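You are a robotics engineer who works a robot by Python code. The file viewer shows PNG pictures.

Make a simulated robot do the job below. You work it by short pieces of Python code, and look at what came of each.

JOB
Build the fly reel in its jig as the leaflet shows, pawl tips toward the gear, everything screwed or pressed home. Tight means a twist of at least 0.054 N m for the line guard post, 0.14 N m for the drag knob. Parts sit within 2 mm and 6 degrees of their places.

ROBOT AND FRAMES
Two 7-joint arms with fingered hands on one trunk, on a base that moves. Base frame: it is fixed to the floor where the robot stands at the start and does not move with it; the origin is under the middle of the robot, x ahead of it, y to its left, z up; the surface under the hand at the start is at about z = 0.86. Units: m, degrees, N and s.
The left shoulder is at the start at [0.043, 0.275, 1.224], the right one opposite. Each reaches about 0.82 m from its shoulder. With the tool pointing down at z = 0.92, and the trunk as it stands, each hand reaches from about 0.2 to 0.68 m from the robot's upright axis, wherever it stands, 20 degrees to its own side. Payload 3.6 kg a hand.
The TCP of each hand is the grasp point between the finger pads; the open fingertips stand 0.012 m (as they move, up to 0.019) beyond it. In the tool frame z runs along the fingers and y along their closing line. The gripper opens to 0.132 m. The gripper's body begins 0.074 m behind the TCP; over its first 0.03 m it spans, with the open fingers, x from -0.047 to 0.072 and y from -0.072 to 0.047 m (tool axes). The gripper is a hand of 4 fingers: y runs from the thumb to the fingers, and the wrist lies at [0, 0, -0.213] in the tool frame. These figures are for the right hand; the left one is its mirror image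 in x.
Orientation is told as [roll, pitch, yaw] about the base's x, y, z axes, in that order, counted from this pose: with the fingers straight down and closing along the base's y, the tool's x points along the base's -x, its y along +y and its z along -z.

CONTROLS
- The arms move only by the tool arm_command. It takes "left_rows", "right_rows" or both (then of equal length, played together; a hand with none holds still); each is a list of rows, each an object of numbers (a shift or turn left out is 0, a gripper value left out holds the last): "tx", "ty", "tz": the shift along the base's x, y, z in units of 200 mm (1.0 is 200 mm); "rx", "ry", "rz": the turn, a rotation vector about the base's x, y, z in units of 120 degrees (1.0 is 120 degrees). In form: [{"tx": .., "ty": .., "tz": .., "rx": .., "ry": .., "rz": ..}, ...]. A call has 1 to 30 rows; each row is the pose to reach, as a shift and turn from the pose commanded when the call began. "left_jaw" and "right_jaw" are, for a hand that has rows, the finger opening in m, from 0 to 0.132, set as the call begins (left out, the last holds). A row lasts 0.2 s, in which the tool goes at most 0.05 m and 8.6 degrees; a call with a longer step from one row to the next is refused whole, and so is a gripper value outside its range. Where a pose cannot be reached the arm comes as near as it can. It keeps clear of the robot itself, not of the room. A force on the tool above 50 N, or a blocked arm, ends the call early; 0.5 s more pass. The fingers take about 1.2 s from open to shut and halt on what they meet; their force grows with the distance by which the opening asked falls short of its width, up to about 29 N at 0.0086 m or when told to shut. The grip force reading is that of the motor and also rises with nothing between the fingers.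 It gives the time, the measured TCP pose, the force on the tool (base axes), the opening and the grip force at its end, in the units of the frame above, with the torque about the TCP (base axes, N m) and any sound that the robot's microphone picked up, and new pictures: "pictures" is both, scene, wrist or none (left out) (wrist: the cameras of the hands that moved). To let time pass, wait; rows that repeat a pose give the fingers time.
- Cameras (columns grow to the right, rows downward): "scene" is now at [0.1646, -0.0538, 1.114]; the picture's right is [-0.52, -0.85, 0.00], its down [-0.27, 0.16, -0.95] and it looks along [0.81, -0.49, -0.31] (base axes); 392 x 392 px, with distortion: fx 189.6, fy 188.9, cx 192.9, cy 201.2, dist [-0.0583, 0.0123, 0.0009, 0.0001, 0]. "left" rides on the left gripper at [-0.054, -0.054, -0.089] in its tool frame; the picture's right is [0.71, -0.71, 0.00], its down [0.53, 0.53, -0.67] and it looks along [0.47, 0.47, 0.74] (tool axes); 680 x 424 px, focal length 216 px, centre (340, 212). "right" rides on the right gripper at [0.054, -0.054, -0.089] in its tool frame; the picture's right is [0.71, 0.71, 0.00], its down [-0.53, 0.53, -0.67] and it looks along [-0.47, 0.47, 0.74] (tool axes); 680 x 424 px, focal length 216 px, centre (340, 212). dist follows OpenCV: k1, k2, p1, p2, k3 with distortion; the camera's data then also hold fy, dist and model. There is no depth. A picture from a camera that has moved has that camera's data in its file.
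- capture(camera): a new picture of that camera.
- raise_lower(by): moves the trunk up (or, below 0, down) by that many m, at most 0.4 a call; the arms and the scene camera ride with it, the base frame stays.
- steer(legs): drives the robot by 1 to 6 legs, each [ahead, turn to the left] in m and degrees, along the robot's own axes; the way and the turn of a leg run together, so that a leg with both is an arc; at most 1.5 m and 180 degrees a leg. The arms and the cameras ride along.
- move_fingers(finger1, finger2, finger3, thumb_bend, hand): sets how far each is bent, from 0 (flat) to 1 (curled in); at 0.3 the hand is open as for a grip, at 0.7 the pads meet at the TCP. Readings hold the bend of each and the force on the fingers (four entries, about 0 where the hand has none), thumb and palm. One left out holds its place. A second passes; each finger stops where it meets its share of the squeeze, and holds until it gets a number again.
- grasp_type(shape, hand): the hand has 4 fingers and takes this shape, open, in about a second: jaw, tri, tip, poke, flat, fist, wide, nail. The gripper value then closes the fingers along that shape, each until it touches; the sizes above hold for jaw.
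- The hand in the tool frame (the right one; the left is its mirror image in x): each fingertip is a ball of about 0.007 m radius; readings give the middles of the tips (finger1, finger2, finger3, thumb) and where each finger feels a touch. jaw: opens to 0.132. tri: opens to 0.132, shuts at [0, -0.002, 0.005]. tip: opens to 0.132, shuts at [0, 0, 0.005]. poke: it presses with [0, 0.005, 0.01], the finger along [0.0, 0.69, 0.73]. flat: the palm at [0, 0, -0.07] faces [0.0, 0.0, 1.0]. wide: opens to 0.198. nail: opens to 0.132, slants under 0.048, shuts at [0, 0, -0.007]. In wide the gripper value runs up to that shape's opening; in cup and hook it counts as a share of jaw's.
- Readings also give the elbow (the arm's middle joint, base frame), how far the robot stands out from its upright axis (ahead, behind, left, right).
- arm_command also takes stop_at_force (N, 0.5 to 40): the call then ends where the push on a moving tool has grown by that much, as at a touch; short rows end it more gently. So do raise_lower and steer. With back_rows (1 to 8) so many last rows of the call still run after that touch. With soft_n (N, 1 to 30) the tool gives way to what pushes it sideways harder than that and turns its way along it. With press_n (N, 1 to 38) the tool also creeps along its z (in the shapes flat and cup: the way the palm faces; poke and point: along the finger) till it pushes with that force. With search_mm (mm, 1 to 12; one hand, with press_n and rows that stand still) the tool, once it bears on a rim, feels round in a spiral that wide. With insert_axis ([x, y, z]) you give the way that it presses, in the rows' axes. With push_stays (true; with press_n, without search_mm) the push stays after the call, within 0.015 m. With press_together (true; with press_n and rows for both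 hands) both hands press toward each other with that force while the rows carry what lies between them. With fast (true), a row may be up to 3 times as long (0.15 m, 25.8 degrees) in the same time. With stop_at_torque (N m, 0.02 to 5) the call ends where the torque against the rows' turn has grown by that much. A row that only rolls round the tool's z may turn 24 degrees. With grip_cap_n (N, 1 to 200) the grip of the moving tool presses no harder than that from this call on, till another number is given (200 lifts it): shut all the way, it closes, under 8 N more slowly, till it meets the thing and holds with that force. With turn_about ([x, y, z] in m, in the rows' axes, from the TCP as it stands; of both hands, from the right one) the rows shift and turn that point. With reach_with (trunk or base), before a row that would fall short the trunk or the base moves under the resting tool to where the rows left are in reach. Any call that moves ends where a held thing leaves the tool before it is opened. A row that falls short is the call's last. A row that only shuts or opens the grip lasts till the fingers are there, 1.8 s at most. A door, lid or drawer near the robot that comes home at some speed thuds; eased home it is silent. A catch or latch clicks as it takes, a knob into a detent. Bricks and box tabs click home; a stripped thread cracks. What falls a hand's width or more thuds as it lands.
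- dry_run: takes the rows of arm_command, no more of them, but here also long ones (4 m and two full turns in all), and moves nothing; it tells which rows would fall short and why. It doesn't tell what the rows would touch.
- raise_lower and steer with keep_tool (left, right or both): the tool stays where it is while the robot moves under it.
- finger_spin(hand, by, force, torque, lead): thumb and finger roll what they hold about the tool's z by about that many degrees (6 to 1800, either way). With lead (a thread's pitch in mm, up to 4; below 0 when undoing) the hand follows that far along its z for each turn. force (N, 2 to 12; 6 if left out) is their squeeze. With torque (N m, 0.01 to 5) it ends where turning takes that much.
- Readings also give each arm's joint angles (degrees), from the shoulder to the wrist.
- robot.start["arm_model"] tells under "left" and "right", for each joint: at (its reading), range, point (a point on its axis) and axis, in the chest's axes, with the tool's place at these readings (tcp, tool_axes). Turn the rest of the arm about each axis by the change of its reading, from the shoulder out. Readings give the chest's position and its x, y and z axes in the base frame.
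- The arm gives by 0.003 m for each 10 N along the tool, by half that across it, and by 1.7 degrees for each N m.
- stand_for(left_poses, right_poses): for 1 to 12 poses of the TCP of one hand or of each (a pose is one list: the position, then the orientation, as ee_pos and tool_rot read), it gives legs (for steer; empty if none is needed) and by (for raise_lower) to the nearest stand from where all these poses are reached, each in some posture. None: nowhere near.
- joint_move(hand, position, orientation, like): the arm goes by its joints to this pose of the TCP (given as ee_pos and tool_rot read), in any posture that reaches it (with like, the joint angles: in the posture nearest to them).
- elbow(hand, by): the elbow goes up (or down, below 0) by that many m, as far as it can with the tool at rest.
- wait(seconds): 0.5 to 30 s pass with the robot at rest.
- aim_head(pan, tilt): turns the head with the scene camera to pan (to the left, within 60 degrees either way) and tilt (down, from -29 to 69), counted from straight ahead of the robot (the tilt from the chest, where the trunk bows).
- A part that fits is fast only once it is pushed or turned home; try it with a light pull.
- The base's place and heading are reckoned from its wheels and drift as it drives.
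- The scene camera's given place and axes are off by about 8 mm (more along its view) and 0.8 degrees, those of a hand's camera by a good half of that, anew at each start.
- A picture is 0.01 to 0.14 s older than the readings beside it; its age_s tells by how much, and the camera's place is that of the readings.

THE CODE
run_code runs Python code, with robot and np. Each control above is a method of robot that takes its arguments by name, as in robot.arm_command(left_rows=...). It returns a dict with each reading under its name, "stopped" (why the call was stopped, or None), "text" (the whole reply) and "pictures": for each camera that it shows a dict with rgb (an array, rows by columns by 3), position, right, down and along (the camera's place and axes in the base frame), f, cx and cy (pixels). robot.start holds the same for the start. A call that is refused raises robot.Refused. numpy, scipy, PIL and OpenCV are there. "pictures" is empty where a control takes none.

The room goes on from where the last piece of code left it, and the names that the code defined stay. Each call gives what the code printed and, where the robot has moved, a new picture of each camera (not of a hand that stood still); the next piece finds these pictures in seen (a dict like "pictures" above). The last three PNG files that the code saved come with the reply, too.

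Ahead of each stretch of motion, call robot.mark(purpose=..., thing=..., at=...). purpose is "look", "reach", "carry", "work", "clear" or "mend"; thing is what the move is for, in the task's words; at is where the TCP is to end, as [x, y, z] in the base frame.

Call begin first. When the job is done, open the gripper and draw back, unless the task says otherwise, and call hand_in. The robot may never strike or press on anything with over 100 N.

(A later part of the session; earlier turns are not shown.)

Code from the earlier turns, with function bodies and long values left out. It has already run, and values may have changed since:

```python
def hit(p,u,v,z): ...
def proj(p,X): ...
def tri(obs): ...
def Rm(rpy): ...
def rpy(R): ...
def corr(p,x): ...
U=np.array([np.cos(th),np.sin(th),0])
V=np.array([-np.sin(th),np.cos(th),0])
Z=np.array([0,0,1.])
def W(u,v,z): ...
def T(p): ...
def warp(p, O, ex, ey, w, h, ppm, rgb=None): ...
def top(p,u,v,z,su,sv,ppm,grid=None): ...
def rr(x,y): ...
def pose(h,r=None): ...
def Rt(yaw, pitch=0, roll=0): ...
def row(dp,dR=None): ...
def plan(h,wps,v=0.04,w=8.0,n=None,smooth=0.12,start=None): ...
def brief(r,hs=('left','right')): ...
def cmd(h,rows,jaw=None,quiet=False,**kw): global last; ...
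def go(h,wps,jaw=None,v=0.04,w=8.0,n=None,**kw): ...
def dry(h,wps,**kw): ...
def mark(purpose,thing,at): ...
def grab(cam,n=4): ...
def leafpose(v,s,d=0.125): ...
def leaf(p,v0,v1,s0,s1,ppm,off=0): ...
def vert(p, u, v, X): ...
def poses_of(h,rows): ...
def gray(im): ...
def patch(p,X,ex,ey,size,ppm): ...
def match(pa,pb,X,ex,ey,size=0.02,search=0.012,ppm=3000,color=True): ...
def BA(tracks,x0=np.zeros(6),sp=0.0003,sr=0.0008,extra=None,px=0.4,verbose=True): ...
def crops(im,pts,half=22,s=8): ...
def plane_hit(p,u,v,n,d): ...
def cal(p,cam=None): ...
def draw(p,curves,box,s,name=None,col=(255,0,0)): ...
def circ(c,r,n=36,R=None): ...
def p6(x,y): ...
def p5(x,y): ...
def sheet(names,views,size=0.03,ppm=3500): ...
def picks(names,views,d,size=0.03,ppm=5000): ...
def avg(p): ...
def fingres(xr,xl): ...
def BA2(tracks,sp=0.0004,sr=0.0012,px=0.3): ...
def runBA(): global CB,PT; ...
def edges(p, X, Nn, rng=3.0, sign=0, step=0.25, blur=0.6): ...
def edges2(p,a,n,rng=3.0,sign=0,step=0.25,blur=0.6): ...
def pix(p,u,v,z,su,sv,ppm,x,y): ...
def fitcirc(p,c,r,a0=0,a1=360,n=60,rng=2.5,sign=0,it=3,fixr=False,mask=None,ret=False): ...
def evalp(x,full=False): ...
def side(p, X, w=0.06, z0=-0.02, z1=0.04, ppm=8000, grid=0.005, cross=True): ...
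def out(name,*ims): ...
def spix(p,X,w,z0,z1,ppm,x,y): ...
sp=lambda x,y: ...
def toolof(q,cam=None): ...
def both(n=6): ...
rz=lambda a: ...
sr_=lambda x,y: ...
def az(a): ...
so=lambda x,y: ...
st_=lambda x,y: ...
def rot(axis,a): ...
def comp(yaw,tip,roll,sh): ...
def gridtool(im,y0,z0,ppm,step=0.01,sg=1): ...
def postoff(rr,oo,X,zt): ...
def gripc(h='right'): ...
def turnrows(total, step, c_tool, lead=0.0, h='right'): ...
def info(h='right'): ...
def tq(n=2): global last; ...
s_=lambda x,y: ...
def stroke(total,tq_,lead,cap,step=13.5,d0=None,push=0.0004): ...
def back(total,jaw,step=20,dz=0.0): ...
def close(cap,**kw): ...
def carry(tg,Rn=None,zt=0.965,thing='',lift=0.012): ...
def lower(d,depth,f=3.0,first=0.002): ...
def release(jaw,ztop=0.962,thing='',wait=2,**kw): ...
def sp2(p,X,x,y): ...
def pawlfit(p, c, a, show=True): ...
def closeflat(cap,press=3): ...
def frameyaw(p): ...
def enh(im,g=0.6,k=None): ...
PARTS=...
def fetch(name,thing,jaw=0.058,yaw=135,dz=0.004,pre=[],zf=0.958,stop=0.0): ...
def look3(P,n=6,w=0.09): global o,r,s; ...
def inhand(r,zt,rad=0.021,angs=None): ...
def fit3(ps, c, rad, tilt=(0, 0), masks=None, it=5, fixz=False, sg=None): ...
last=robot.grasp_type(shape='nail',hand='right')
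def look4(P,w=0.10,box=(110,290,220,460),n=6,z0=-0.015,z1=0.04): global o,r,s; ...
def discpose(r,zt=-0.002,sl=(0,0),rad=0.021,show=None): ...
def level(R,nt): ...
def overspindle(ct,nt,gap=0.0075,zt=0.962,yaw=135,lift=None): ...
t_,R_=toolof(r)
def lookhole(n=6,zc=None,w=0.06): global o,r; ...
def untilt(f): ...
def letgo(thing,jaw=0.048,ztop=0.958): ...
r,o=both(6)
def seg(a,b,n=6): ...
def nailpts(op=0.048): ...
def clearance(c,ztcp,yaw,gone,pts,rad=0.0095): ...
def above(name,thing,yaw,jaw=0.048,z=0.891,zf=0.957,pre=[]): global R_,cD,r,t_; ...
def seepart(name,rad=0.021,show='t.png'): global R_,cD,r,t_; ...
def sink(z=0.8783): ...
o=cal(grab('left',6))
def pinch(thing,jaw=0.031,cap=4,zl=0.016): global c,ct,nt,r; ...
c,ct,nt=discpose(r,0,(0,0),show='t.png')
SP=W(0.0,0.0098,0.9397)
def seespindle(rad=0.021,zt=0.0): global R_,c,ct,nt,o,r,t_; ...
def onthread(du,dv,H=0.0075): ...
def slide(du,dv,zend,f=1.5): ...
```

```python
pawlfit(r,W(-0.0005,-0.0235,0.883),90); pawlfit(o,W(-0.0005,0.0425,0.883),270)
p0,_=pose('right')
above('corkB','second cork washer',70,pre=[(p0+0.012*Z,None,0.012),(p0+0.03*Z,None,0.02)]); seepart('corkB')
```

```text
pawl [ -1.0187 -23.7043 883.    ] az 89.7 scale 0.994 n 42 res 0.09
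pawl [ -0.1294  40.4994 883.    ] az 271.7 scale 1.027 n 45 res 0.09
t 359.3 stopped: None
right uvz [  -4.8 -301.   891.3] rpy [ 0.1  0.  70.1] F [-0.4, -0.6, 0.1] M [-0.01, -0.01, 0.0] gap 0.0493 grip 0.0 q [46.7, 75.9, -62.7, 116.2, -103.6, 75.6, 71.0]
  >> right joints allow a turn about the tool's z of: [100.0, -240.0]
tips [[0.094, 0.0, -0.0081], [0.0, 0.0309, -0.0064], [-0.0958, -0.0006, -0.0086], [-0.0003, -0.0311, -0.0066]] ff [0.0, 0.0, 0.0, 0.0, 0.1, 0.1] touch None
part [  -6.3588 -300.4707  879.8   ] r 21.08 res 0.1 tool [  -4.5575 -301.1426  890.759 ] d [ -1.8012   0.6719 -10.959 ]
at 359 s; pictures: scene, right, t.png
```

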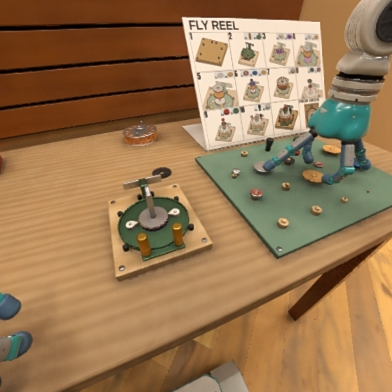

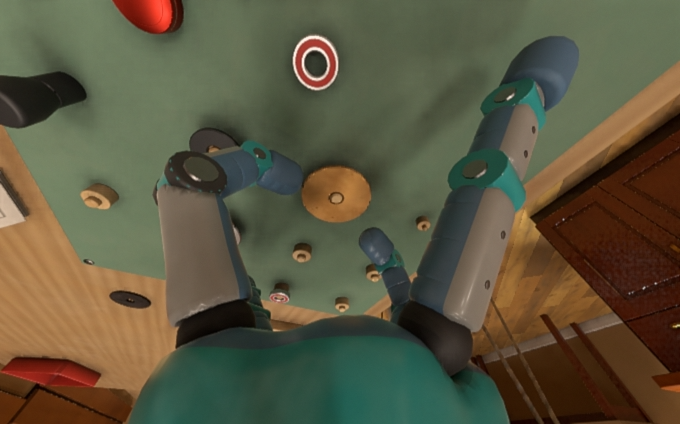

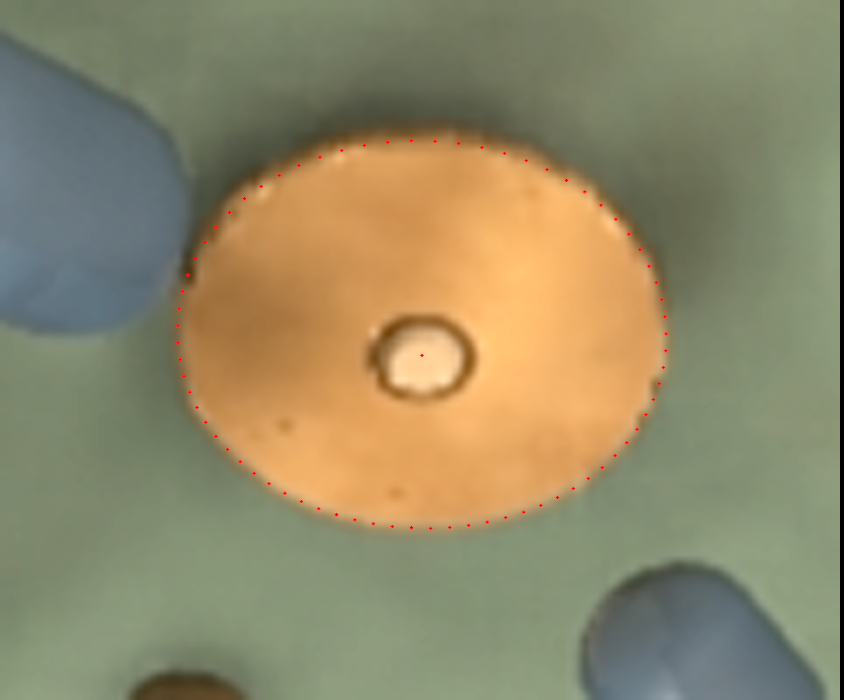

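```python
sink(); seepart('corkB')
dd=cD-t_
if np.linalg.norm(dd[:2])<0.0016 and 0.8765<t_[2]<0.8795:
    pinch('second cork washer'); c,ct,nt=discpose(r,0,(0,0),show='t.png')
```

```text
t 360.1 stopped: None
right uvz [  -6.9 -300.2  878.3] rpy [ 0.1  0.  70.1] F [-0.5, 0.3, 0.1] M [0.02, -0.01, 0.04] gap 0.0493 grip 0.2 q [45.6, 74.8, -63.3, 115.6, -105.3, 74.7, 71.3]
  >> right joints allow a turn about the tool's z of: [100.0, -240.0]
tips [[0.094, 0.0, -0.0081], [0.0, 0.0309, -0.0064], [-0.0958, -0.0006, -0.0086], [-0.0003, -0.0311, -0.0066]] ff [0.0, 0.0, 0.0, 0.0, 0.0, 0.0] touch None
part [  -6.6628 -300.0434  879.8   ] r 21.24 res 0.07 tool [  -6.645  -299.6342  878.2466] d [-0.0178 -0.4092  1.5534]
t 361.6 stopped: None
right uvz [  -6.9 -300.2  879. ] rpy [ 0.   0.  70.1] F [0.0, -0.9, 0.6] M [0.03, -0.02, -0.01] gap 0.0373 grip 4.4 q [45.7, 74.9, -63.3, 115.7, -105.2, 74.8, 71.4]
  >> right joints allow a turn about the tool's z of: [100.0, -240.0]
tips [[0.0871, 0.0008, -0.0023], [0.0006, 0.0251, -0.0068], [-0.0863, 0.0001, -0.0023], [0.0001, -0.0253, -0.0067]] ff [0.0, 3.1, 0.1, 0.1, 3.6, 0.1] touch [None, [0.0027, 0.0212, -0.0013], None, [-0.0022, -0.0202, -0.0011]]
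t 362.6 stopped: None
right uvz [  -5.4 -299.3  895.1] rpy [ 0.   0.1 70.1] F [-0.5, -0.4, 0.5] M [0.01, 0.02, 0.0] gap 0.0367 grip 4.1 q [46.9, 76.1, -62.2, 116.7, -103.3, 76.1, 71.3]
  >> right joints allow a turn about the tool's z of: [100.0, -240.0]
tips [[0.0849, 0.0005, 0.0006], [0.0006, 0.0251, -0.0068], [-0.0843, -0.0001, -0.0003], [-0.0009, -0.0254, -0.0068]] ff [0.0, 3.2, 0.1, 0.1, 3.4, 0.0] touch [None, [0.0034, 0.0203, -0.0011], None, [-0.0015, -0.0216, -0.0015]]
centre [  -5.98   -300.3516  895.7269] tilt 1.4 high az 155 res 0.11
in tool [ 0.9715  0.232  -0.635 ] normal [ 0.006 -0.025 -1.   ]
at 363 s; pictures: scene, right, t.png
```

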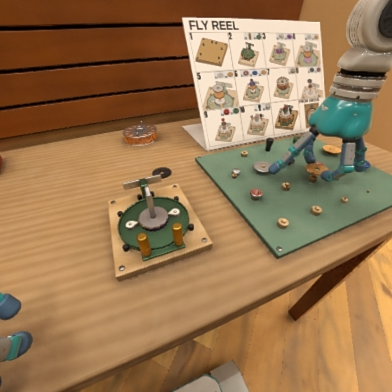

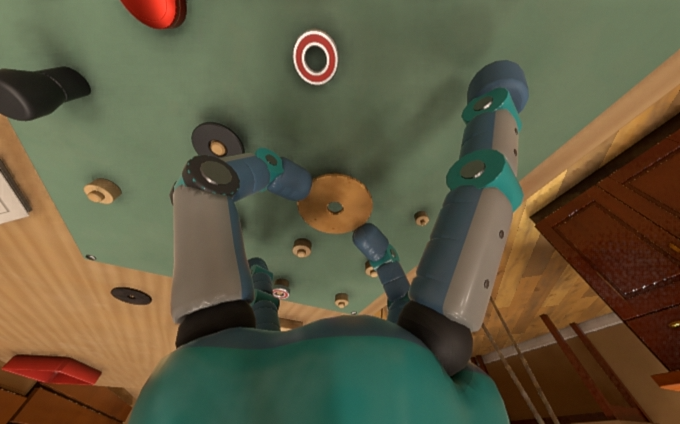

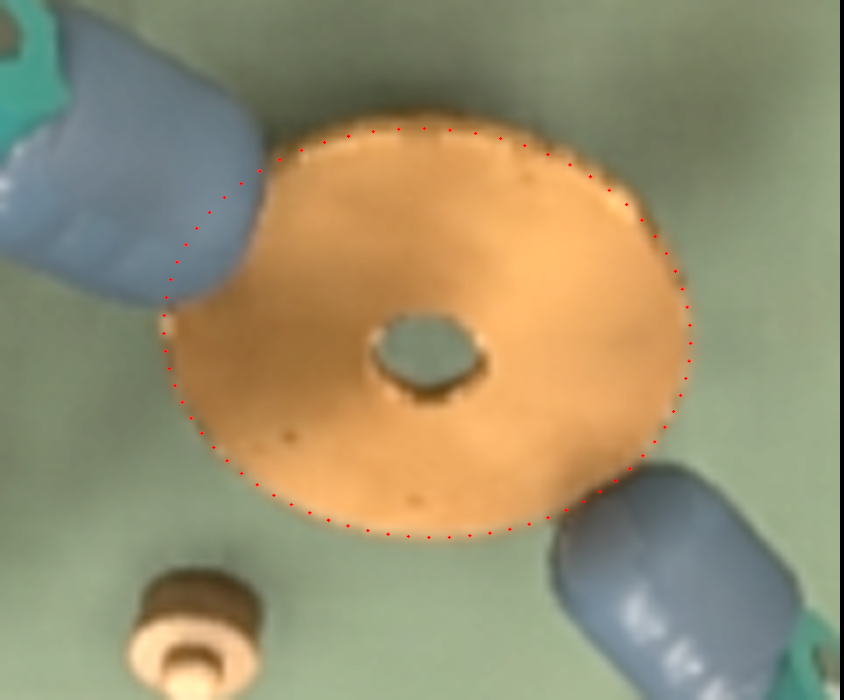

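```python
overspindle(np.array([0.0006,0.0004,-0.0005]),np.array([0,0,-1.]),gap=0.0068); seespindle(zt=-0.0005)
```

```text
every row is in reach
t 366.4 stopped: None
right uvz [ -0.9   9.7 945. ] rpy [  0.2   0.  134.7] F [0.4, 0.5, 0.4] M [-0.01, 0.02, 0.05] gap 0.0373 grip 3.8 q [73.5, 28.7, -71.0, 104.2, -102.5, 91.5, 43.2]
  >> right joints allow a turn about the tool's z of: [140.0, -210.0]
tips [[0.0849, 0.0005, 0.0006], [0.0001, 0.0261, -0.0068], [-0.0854, 0.0006, 0.0005], [-0.0003, -0.0249, -0.0078]] ff [0.1, 3.0, 0.1, 0.0, 3.0, 0.0] touch [None, [0.0024, 0.0213, -0.0007], None, [-0.0026, -0.0204, -0.001]]
tool [ -0.9448   9.9559 945.0135]
centre [ -0.9182   8.1973 945.5264] tilt 1.5 high az 1 res 0.12
in tool [ 1.2668  1.2214 -0.51  ] normal [-0.019  0.023 -1.   ]
at 366 s; pictures: scene, right, t.png
```

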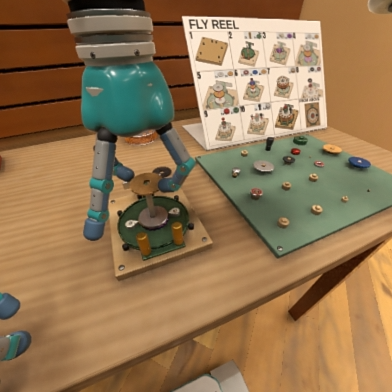

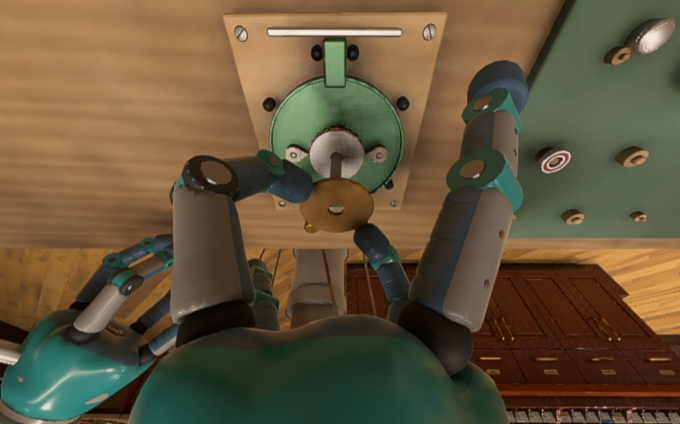

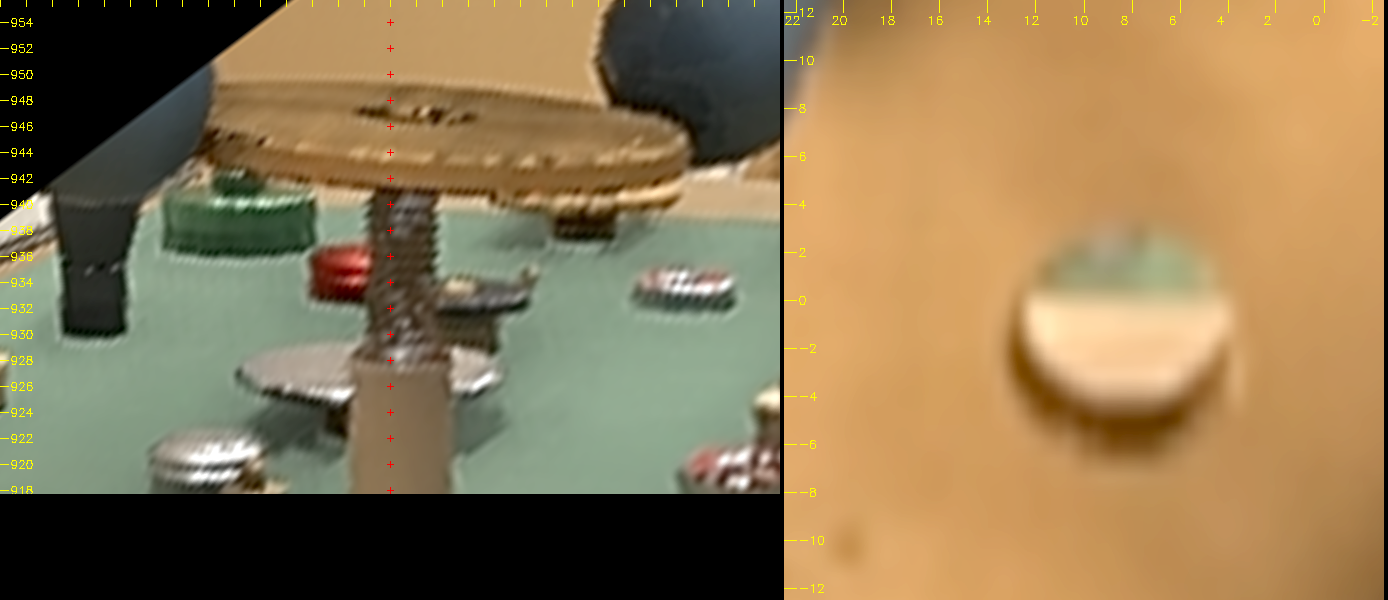

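```python
def lookhole(n=6,zc=None,w=0.06,zt=0.0):
    global r,o,t_,R_
    r,o=both(n); t_,R_=toolof(r); print('tool',T(t_)*1000); zc=zc or t_[2]-zt
    out('t.png',enh(side(o,SP,w=w,z0=-0.024,z1=0.010,ppm=int(780/w),grid=0.002),0.8),enh(top(r,-0.003,0.01,zc,0.025,0.025,24000,0.002),0.7))
def onthread(du,dv,H=0.013):
    d=du*1e-3*U+dv*1e-3*V
    cmd('right',[row(d*0.8-0.001*Z),row(d-0.004*Z),row(d-0.008*Z),row(d-(H-0.001)*Z),row(d-H*Z),row(d-H*Z)],stop_at_force=2.0); info(); lookhole()
onthread(0.9,0.7,0.0128)
```

```text
t 368.0 stopped: None
right uvz [  0.8  10.2 931.9] rpy [  0.1   0.  134.7] F [-0.4, 0.1, 0.3] M [-0.01, -0.01, 0.02] gap 0.0368 grip 3.4 q [72.5, 28.1, -72.0, 103.2, -103.9, 90.4, 42.7]
  >> right joints allow a turn about the tool's z of: [140.0, -210.0]
tips [[0.0849, 0.0005, 0.0006], [0.0006, 0.0247, -0.0074], [-0.0854, 0.0006, 0.0005], [-0.0005, -0.025, -0.0066]] ff [0.0, 3.1, 0.0, 0.0, 3.0, 0.0] touch [None, [0.0028, 0.0213, -0.0014], None, [-0.0019, -0.0203, -0.0008]]
tool [  0.0563  10.6039 931.8325]
at 368 s; pictures: scene, right, t.png
```

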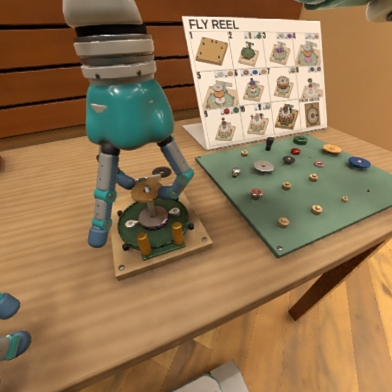

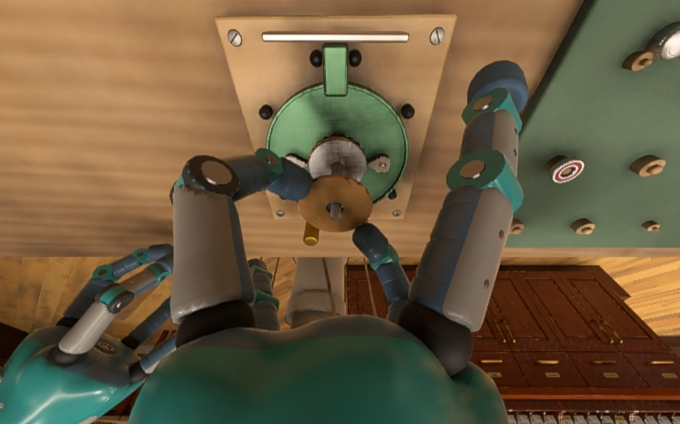

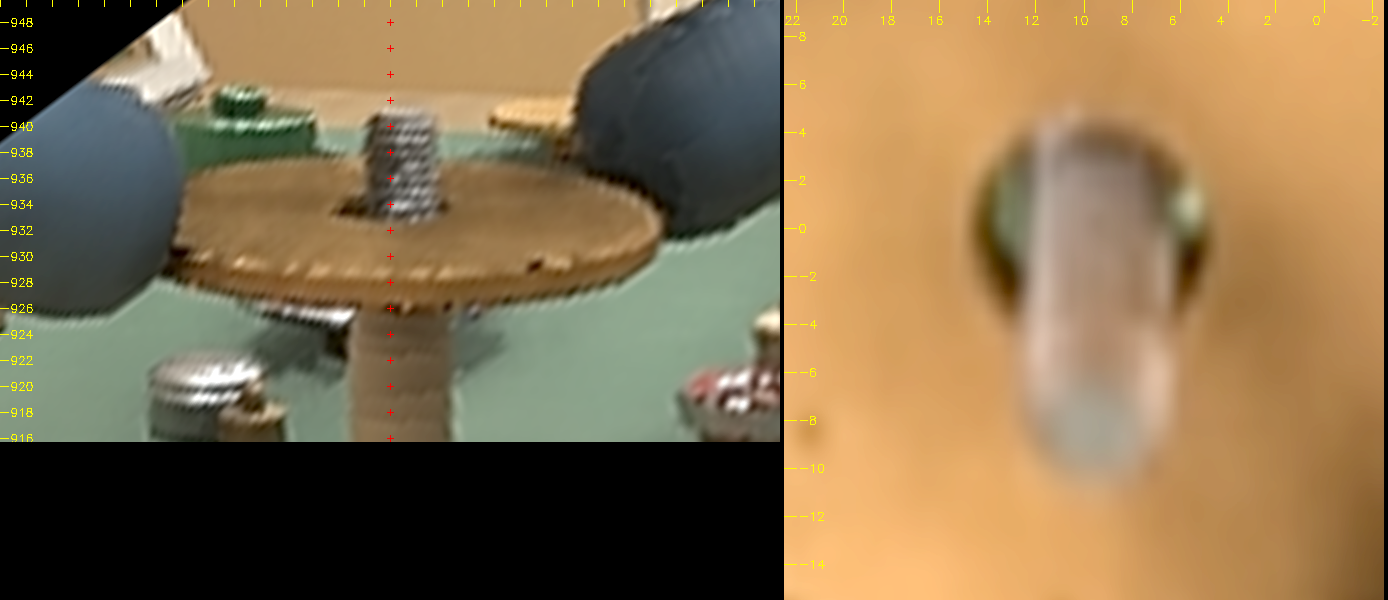

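```python
def slide(du,dv,zend,f=1.5):
    p0,_=pose('right'); d=du*1e-3*U+dv*1e-3*V; H=p0[2]-zend
    zs=[0.0003,0.0015,0.003,0.0045,0.0065,0.01]; zs=[z for z in zs if z<H]; zs+=list(np.linspace(zs[-1],H,max(1,int(np.ceil((H-zs[-1])/0.005)))+1)[1:])
    cmd('right',[row(d-z*Z) for i,z in enumerate(zs)],stop_at_force=f); info()
slide(-0.55,-0.4,0.889)
look4(W(0,0.01,0.885),w=0.1)
```

```text
t 371.1 stopped: None
right uvz [ -0.2  10.7 889.2] rpy [  0.2   0.  134.7] F [0.8, 0.0, -0.2] M [-0.02, 0.0, 0.02] gap 0.0373 grip 4.4 q [69.1, 26.7, -75.4, 100.6, -108.2, 86.7, 41.4]
  >> right joints allow a turn about the tool's z of: [150.0, -210.0]
tips [[0.0849, 0.0005, 0.0006], [0.0006, 0.0247, -0.0074], [-0.0854, 0.0006, 0.0005], [-0.0006, -0.0248, -0.0064]] ff [0.0, 3.3, 0.0, 0.1, 3.3, 0.1] touch [None, [0.003, 0.0205, -0.0017], None, [-0.001, -0.0214, -0.0011]]
at 371 s; pictures: scene, right, u.png, v.png
```

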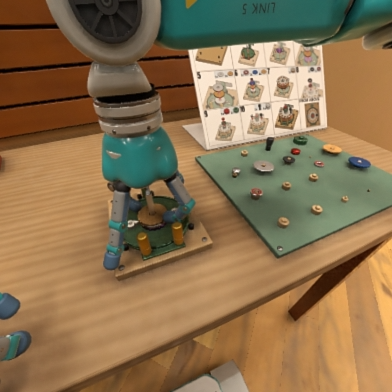

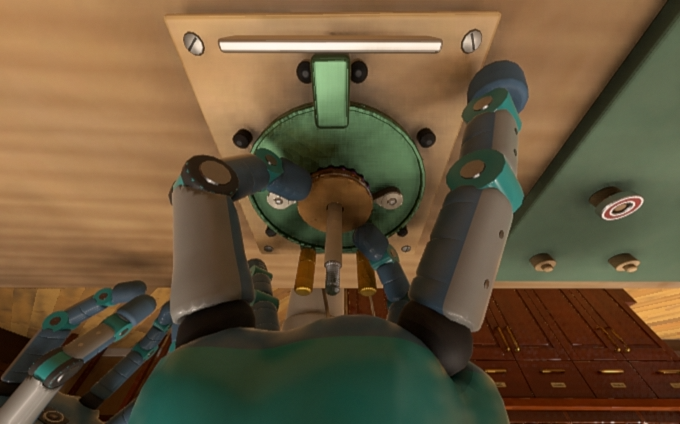

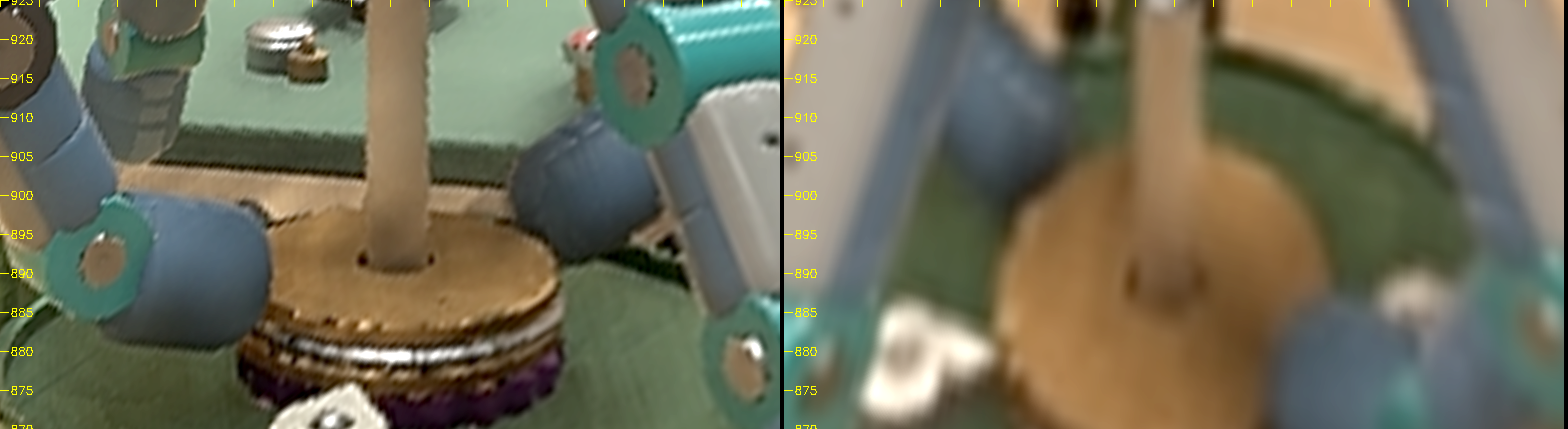

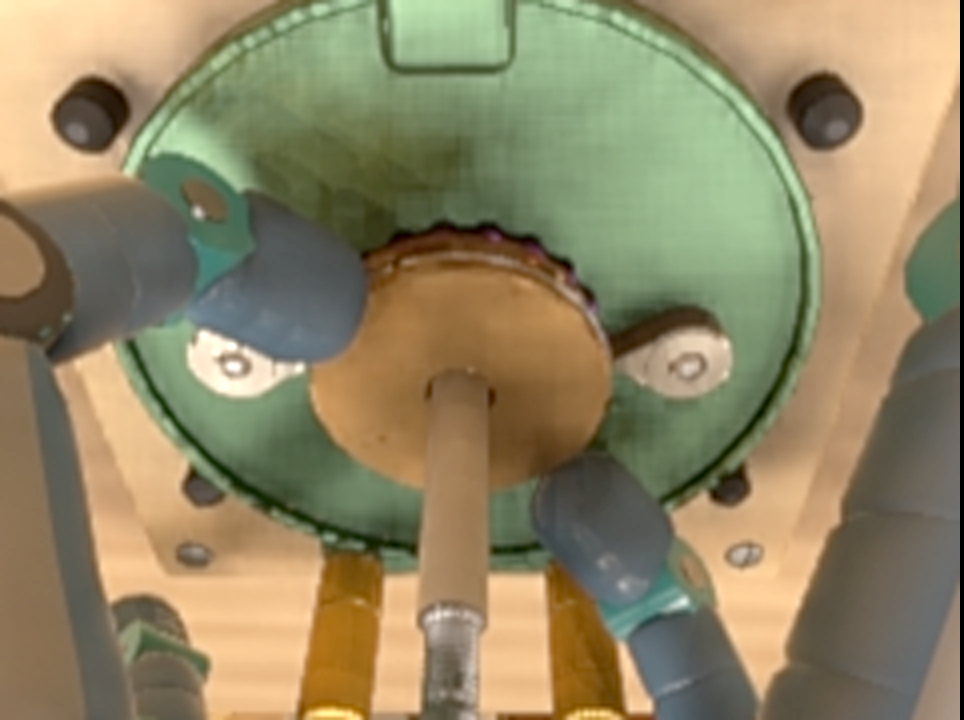

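```python
def onward(thing0,name,thing,yaw,jaw=0.048,jaw0=0.048,**kw):
    p0,_=pose('right'); mark('clear',thing0,[p0[0],p0[1],0.955])
    cmd('right',[row(0*Z),row(0*Z),row(0.001*Z),row(0.006*Z)],jaw=jaw0); info()
    p0,_=pose('right'); top_=p0.copy(); top_[2]=0.955
    above(name,thing,yaw,jaw=jaw,pre=[(p0+0.012*Z,None,0.012),(top_,None,0.025)],**kw)
onward('second cork washer','steelB','second steel washer',115); seepart('steelB')
o=cal(grab('left',6)); out('u.png',enh(side(o,W(0,0.01,0.885),w=0.1,z0=-0.02,z1=0.02,ppm=9000,grid=0.002,cross=False),0.8))
```

```text
t 373.0 stopped: None
right uvz [  0.5  11.  895.9] rpy [  0.2   0.  134.7] F [-0.7, -1.0, 0.4] M [-0.02, 0.0, 0.01] gap 0.049 grip 0.1 q [69.5, 26.9, -74.9, 100.9, -107.6, 87.2, 41.5]
  >> right joints allow a turn about the tool's z of: [140.0, -210.0]
tips [[0.0929, 0.0002, -0.0064], [-0.0004, 0.0292, -0.0068], [-0.0918, -0.0001, -0.0054], [-0.0002, -0.0313, -0.0061]] ff [0.0, 0.0, 0.0, 0.1, 0.0, 0.0] touch None
t 375.9 stopped: None
right uvz [  62.3 -232.3  890.7] rpy [ -0.2  -0.1 115.4] F [0.2, 0.2, -0.1] M [0.03, -0.02, 0.0] gap 0.049 grip 0.1 q [57.5, 60.5, -67.1, 103.0, -103.0, 79.9, 28.2]
  >> right joints allow a turn about the tool's z of: [160.0, -200.0]
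tips [[0.0924, 0.0001, -0.0071], [-0.0004, 0.0292, -0.0068], [-0.0915, -0.0005, -0.0059], [-0.0002, -0.0313, -0.0061]] ff [0.1, 0.0, 0.1, 0.1, 0.1, 0.1] touch None
part [  62.0495 -232.7537  879.    ] r 20.99 res 0.15 tool [  62.1634 -232.5535  891.1971] d [ -0.1139  -0.2002 -12.1971]
at 376 s; pictures: scene, right, t.png, u.png
```

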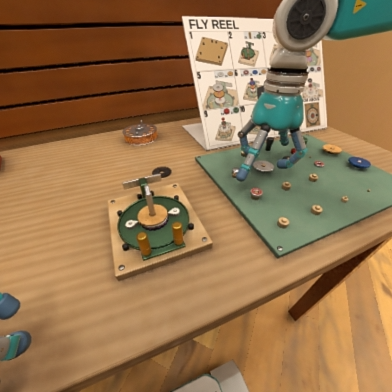

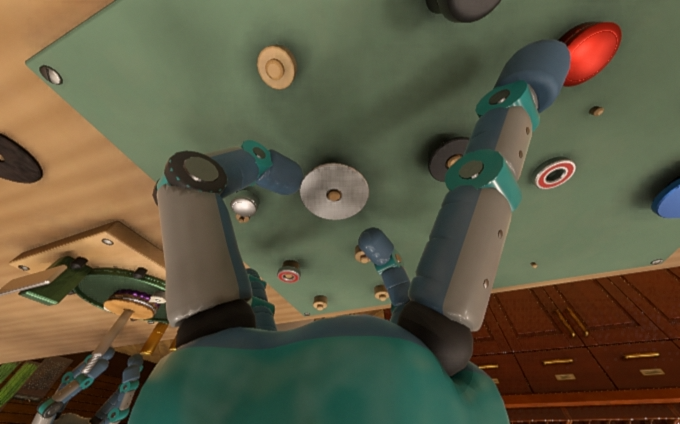

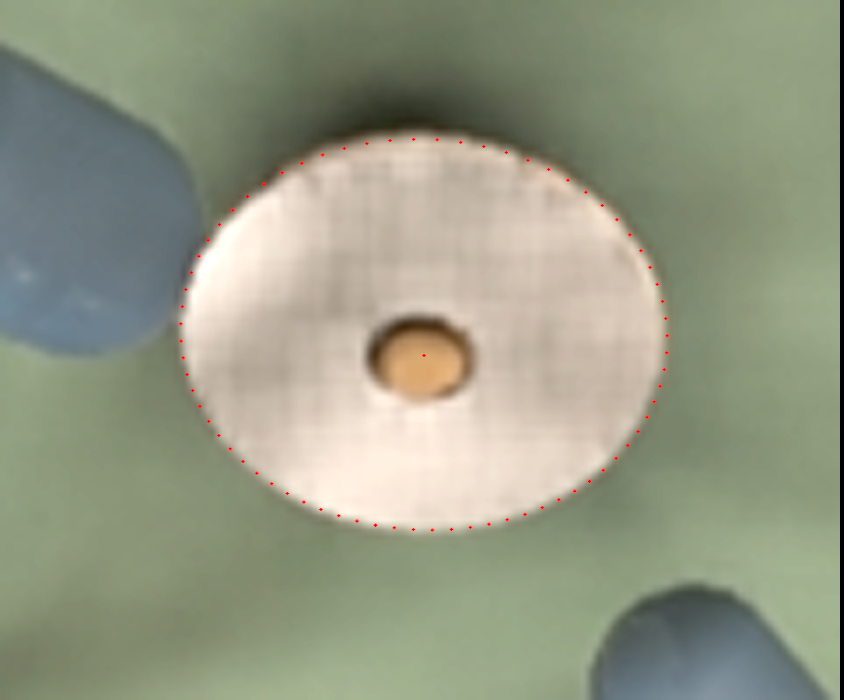

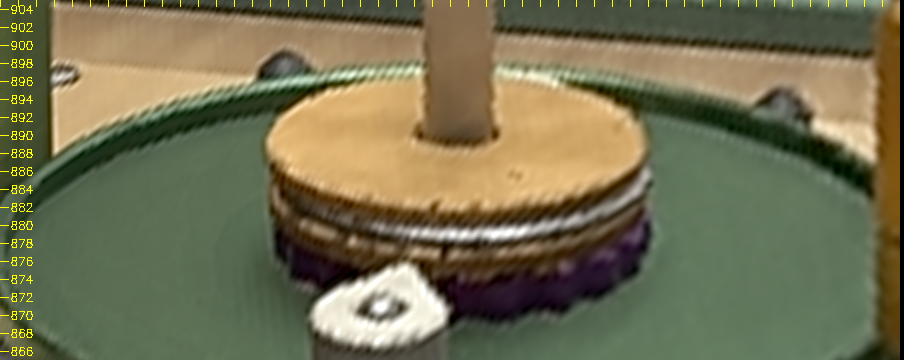

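```python
def pickdisc(name,thing,rad=0.021,jaw=0.031,z=0.8783):
    global c,ct,nt
    sink(z); seepart(name,rad); dd=cD-t_
    if np.linalg.norm(dd[:2])<0.0016 and abs(t_[2]-z+0.0003)<0.0015:
        pinch(thing,jaw); c,ct,nt=discpose(r,0,(0,0),rad,show='t.png')
        ff=last['right_finger forces']
        return min(ff[1],ff[4])>2 and abs(nt[2])>0.995 and np.linalg.norm(ct)<0.003
    return False
if pickdisc('steelB','second steel washer'):
    overspindle(ct*[0.7,0.7,0],np.array([0,0,-1.]),gap=0.0062); seespindle()
```

```text
t 376.7 stopped: None
right uvz [  60.7 -233.1  879.9] rpy [ -0.3  -0.1 115.5] F [0.2, 0.6, 0.0] M [0.01, 0.0, 0.0] gap 0.049 grip 0.1 q [56.5, 60.0, -67.6, 102.2, -104.1, 78.7, 27.9]
  >> right joints allow a turn about the tool's z of: [160.0, -200.0]
tips [[0.0924, 0.0001, -0.0071], [-0.0004, 0.0292, -0.0068], [-0.0915, -0.0005, -0.0059], [-0.0002, -0.0313, -0.0061]] ff [0.1, 0.0, 0.0, 0.1, 0.0, 0.0] touch None
part [  61.1335 -232.6156  879.    ] r 21.05 res 0.12 tool [  60.6055 -233.9327  879.2428] d [ 0.5279  1.3171 -0.2428]
t 378.3 stopped: None
right uvz [  60.8 -233.   879.8] rpy [ -0.2  -0.1 115.4] F [0.7, -1.1, -0.4] M [0.01, 0.0, 0.01] gap 0.0372 grip 4.1 q [56.5, 59.9, -67.6, 102.1, -104.1, 78.8, 27.9]
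  >> right joints allow a turn about the tool's z of: [160.0, -200.0]
tips [[0.0847, 0.0002, -0.0005], [0.0, 0.0249, -0.008], [-0.0835, 0.0002, -0.0011], [-0.0003, -0.0259, -0.0053]] ff [0.0, 2.9, 0.1, 0.0, 3.9, 0.1] touch [None, [-0.0042, 0.0211, -0.0007], None, [0.0013, -0.0212, -0.0007]]
t 379.5 stopped: stopped in row 3 (right hand): the held thing left the tool; the commanded pose is now the measured one
right uvz [  59.9 -231.9  887.2] rpy [ -0.2  -0.1 115.4] F [-0.6, -0.3, 0.5] M [0.01, -0.02, 0.0] gap 0.0305 grip 3.9 q [57.1, 60.4, -67.1, 103.1, -103.4, 79.7, 28.4]
  >> right joints allow a turn about the tool's z of: [160.0, -200.0]
  >> stopped in row 3 (right hand): the held thing left the tool; the commanded pose is now the measured one
tips [[0.0913, -0.0005, -0.0053], [0.0001, 0.0193, -0.0098], [-0.0909, -0.0006, -0.0058], [-0.0001, -0.0206, -0.0077]] ff [0.0, 0.0, 0.0, 0.0, 0.0, 0.0] touch None
centre [  63.186  -233.7361  891.3992] tilt 10.8 high az 10 res 0.25
in tool [ 3.7125 -2.3725 -3.9159] normal [-0.052  0.178 -0.983]
at 379 s; pictures: scene, right, t.png
```

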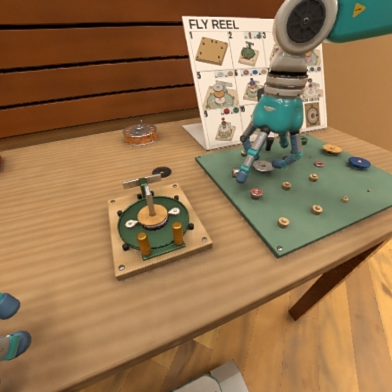

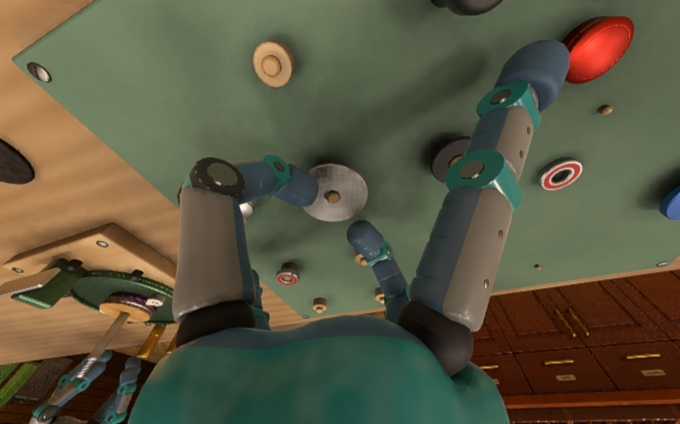

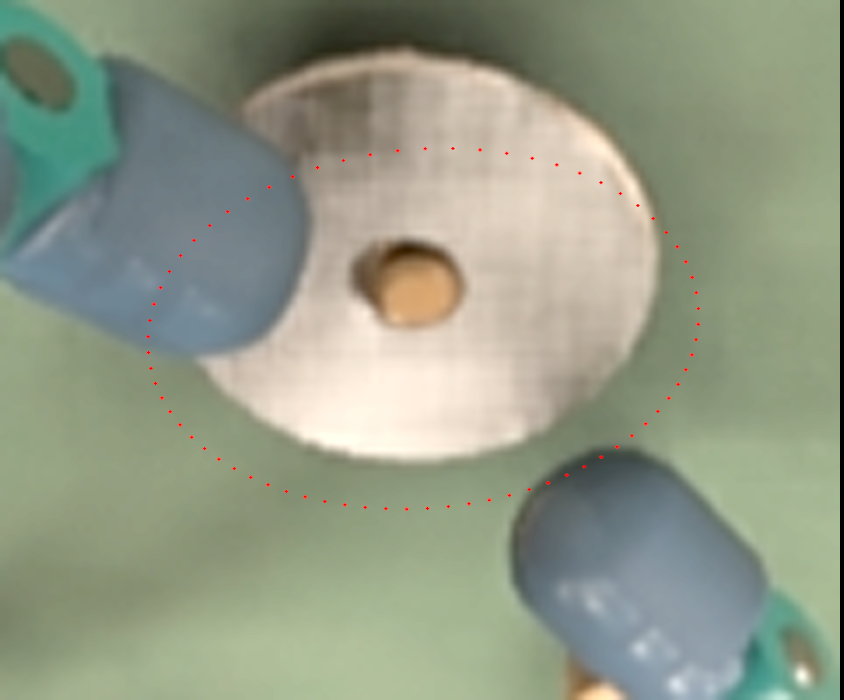

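```python
mark('mend','second steel washer: grip it again, lower',W(*PARTS['steelB'])-0.002*Z)
cD=W(0.0615,-0.2322,0.879); t_,R_=toolof(r)
d=(cD-(t_+pose('right')[0])/2)*[1,1,0]; H=(t_[2]+pose('right')[0][2])/2-0.8770
cmd('right',[row(d*0.5),row(d),row(d),row(d-0.4*H*Z),row(d-0.8*H*Z),row(d-H*Z),row(d-H*Z)],jaw=0.048); info()
seepart('steelB')
```

```text
t 381.3 stopped: None
right uvz [  62.3 -233.8  876.9] rpy [ -0.3  -0.1 115.4] F [0.3, -0.5, 0.2] M [0.0, 0.02, -0.03] gap 0.0482 grip 0.1 q [56.4, 59.7, -67.6, 101.5, -104.3, 78.7, 27.6]
  >> right joints allow a turn about the tool's z of: [150.0, -200.0]
tips [[0.0958, 0.0002, -0.01], [-0.0002, 0.0297, -0.007], [-0.0954, 0.0003, -0.0096], [-0.0006, -0.0312, -0.0062]] ff [0.1, 0.0, 0.1, 0.0, 0.0, 0.0] touch None
part [  61.3823 -231.4711  879.    ] r 21.04 res 0.1 tool [  62.4658 -233.8164  877.2338] d [-1.0835  2.3453  1.7662]
at 381 s; pictures: scene, right, t.png
```

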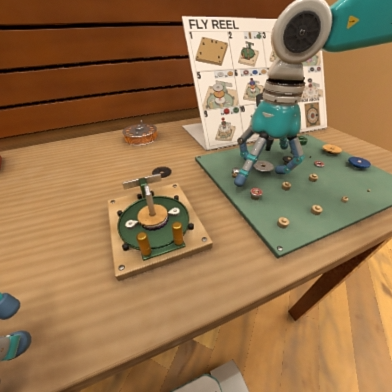

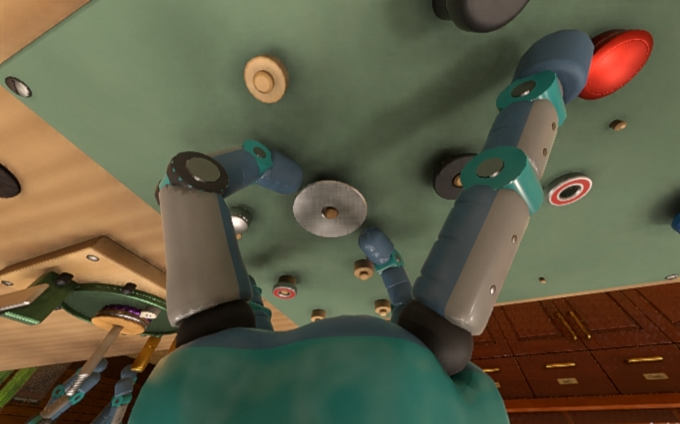

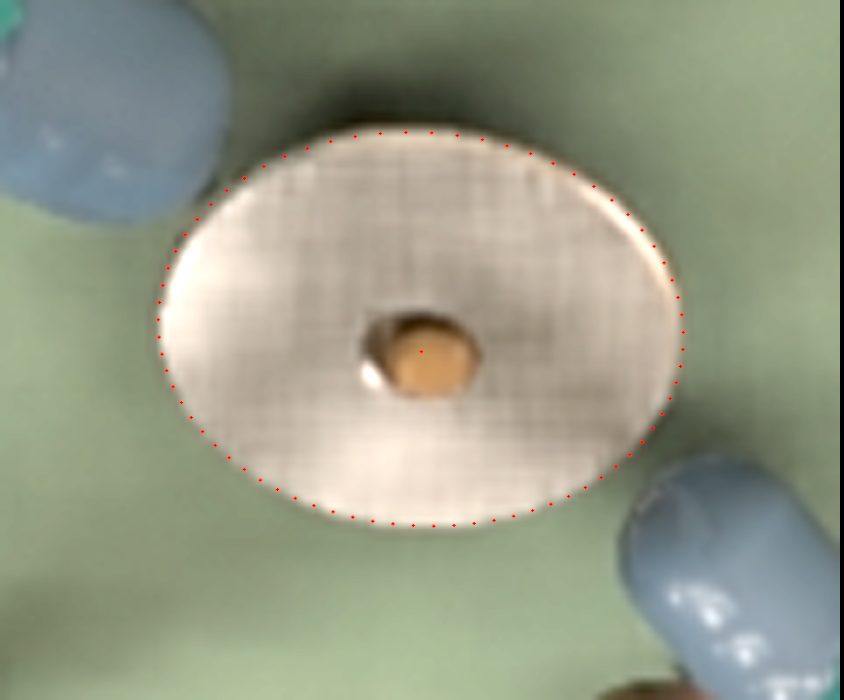

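```python
def pinch(thing,jaw=0.031,cap=4,zl=0.016,d=None):
    global r,c,ct,nt
    if d is not None and np.linalg.norm(d)>0.0012: cmd('right',[row(d)]*2)
    cmd('right',[row(0*Z)]*3,jaw=jaw,grip_cap_n=cap); info()
    ff=last['right_finger forces']
    if min(ff[1],ff[4])<1.5:
        cmd('right',[row(0*Z)]*2); info(); ff=last['right_finger forces']
    if min(ff[1],ff[4])>=1.5:
        mark('carry',thing,[SP[0],SP[1],0.89])
        cmd('right',[row(z*zl*Z) for z in (0.1,0.28,0.6,1)]); info()
    r=cal(grab('right',6))
def held(rad=0.021,zt=0):
    global c,ct,nt
    c,ct,nt=discpose(r,zt,(0,0),rad,show='t.png'); ff=last['right_finger forces']
    return min(ff[1],ff[4])>2 and abs(nt[2])>0.995 and np.linalg.norm(ct[:2])<0.003
pinch('second steel washer',d=(cD-t_)*[0.85,0.85,0])
if held():
    overspindle(ct*[0.7,0.7,0],np.array([0,0,-1.]),gap=0.0062); seespindle()
```

```text
t 381.7 stopped: None
right uvz [  62.4 -231.   877. ] rpy [ -0.3  -0.1 115.5] F [-0.4, -0.2, 0.1] M [0.03, 0.04, 0.02] gap 0.0482 grip 0.2 q [56.4, 59.4, -67.7, 101.9, -104.4, 78.8, 28.1]
  >> right joints allow a turn about the tool's z of: [160.0, -200.0]
t 383.2 stopped: None
right uvz [  62.  -229.5  878.1] rpy [ -0.2  -0.1 115.4] F [0.4, -0.8, 2.5] M [-0.02, 0.01, 0.0] gap 0.0369 grip 4.4 q [56.5, 59.5, -67.6, 101.9, -104.3, 78.9, 28.1]
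  >> right joints allow a turn about the tool's z of: [160.0, -200.0]
tips [[0.0849, -0.0003, -0.0013], [0.0005, 0.026, -0.0072], [-0.0873, -0.001, -0.0024], [-0.0007, -0.0255, -0.0072]] ff [0.0, 3.9, 0.1, 0.0, 5.8, 0.0] touch [None, [-0.0016, 0.0214, -0.0006], None, [0.0008, -0.0212, -0.0016]]
t 384.4 stopped: None
right uvz [  62.4 -229.5  892.5] rpy [ -0.3  -0.1 115.4] F [0.8, -0.1, 0.6] M [0.0, -0.02, 0.02] gap 0.0363 grip 4.1 q [57.6, 60.4, -66.8, 103.1, -103.0, 80.3, 28.5]
  >> right joints allow a turn about the tool's z of: [160.0, -200.0]
tips [[0.0847, -0.0001, -0.0001], [0.0005, 0.026, -0.0072], [-0.0852, -0.0001, -0.0013], [-0.0007, -0.0248, -0.0063]] ff [0.1, 3.2, 0.0, 0.0, 5.7, 0.0] touch [None, [-0.003, 0.0224, -0.0008], None, [0.0013, -0.0212, -0.0011]]
centre [  61.5239 -230.3699  892.3841] tilt 1.0 high az 89 res 0.12
in tool [0.3037 1.3918 0.5646] normal [ 0.014  0.004 -1.   ]
every row is in reach
t 387.6 stopped: None
right uvz [ -0.   10.1 945.3] rpy [  0.1   0.2 135.1] F [-0.4, 0.3, 0.1] M [-0.01, 0.0, -0.01] gap 0.0363 grip 3.4 q [73.3, 28.5, -70.6, 104.2, -102.9, 92.0, 42.9]
  >> right joints allow a turn about the tool's z of: [140.0, -210.0]
tips [[0.0847, -0.0001, -0.0001], [0.0005, 0.026, -0.0072], [-0.0852, -0.0001, -0.0013], [-0.0007, -0.0248, -0.0063]] ff [0.1, 3.1, 0.0, 0.0, 6.4, 0.0] touch [None, [-0.0021, 0.0224, -0.0013], None, [0.0001, -0.0211, -0.0005]]
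tool [ -0.1716  10.1511 945.4995]
centre [  0.1964   9.1829 946.1911] tilt 1.3 high az 344 res 0.11
in tool [ 0.9465  0.4273 -0.6875] normal [-0.017  0.013 -1.   ]
at 388 s; pictures: scene, right, t.png
```

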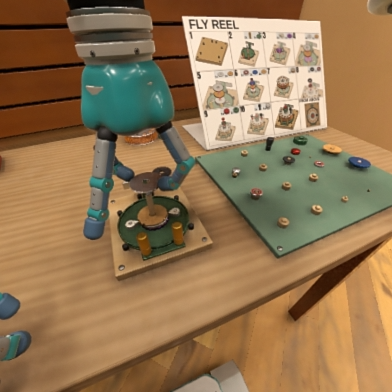

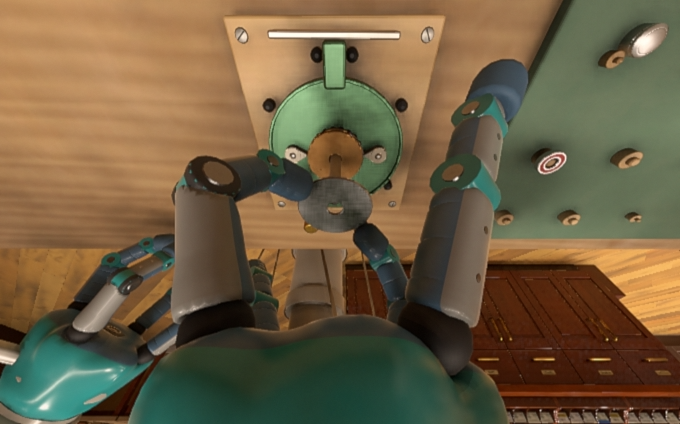

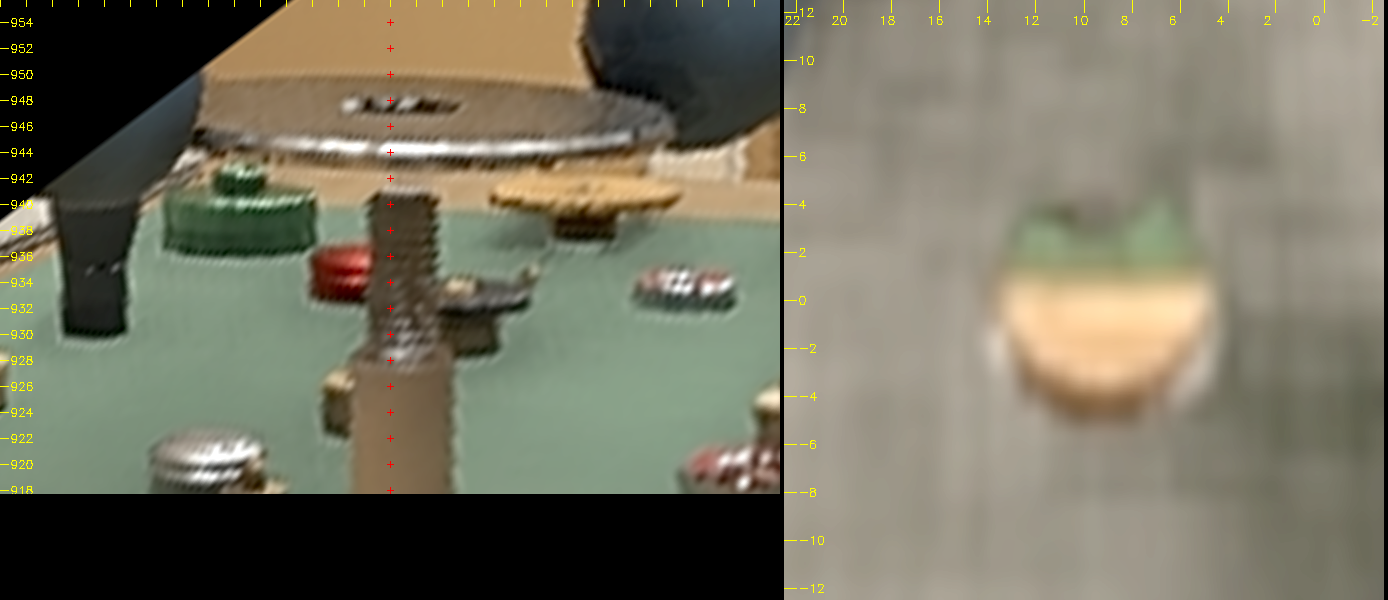

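```python
onthread(0,0.1,0.0145)
```

```text
t 389.2 stopped: None
right uvz [  0.4   9.8 930.9] rpy [  0.1   0.2 135.1] F [0.5, 0.0, 0.7] M [-0.01, 0.0, 0.0] gap 0.0363 grip 3.8 q [72.1, 28.1, -71.8, 103.6, -104.4, 90.8, 42.5]
  >> right joints allow a turn about the tool's z of: [140.0, -210.0]
tips [[0.0847, -0.0001, -0.0001], [0.0005, 0.026, -0.0072], [-0.0852, -0.0001, -0.0013], [-0.0007, -0.0248, -0.0063]] ff [0.0, 3.1, 0.0, 0.0, 6.3, 0.0] touch [None, [-0.0023, 0.0217, -0.0011], None, [0.0012, -0.0216, -0.0018]]
tool [ -0.4406   9.6472 931.0895]
at 389 s; pictures: scene, right, t.png
```

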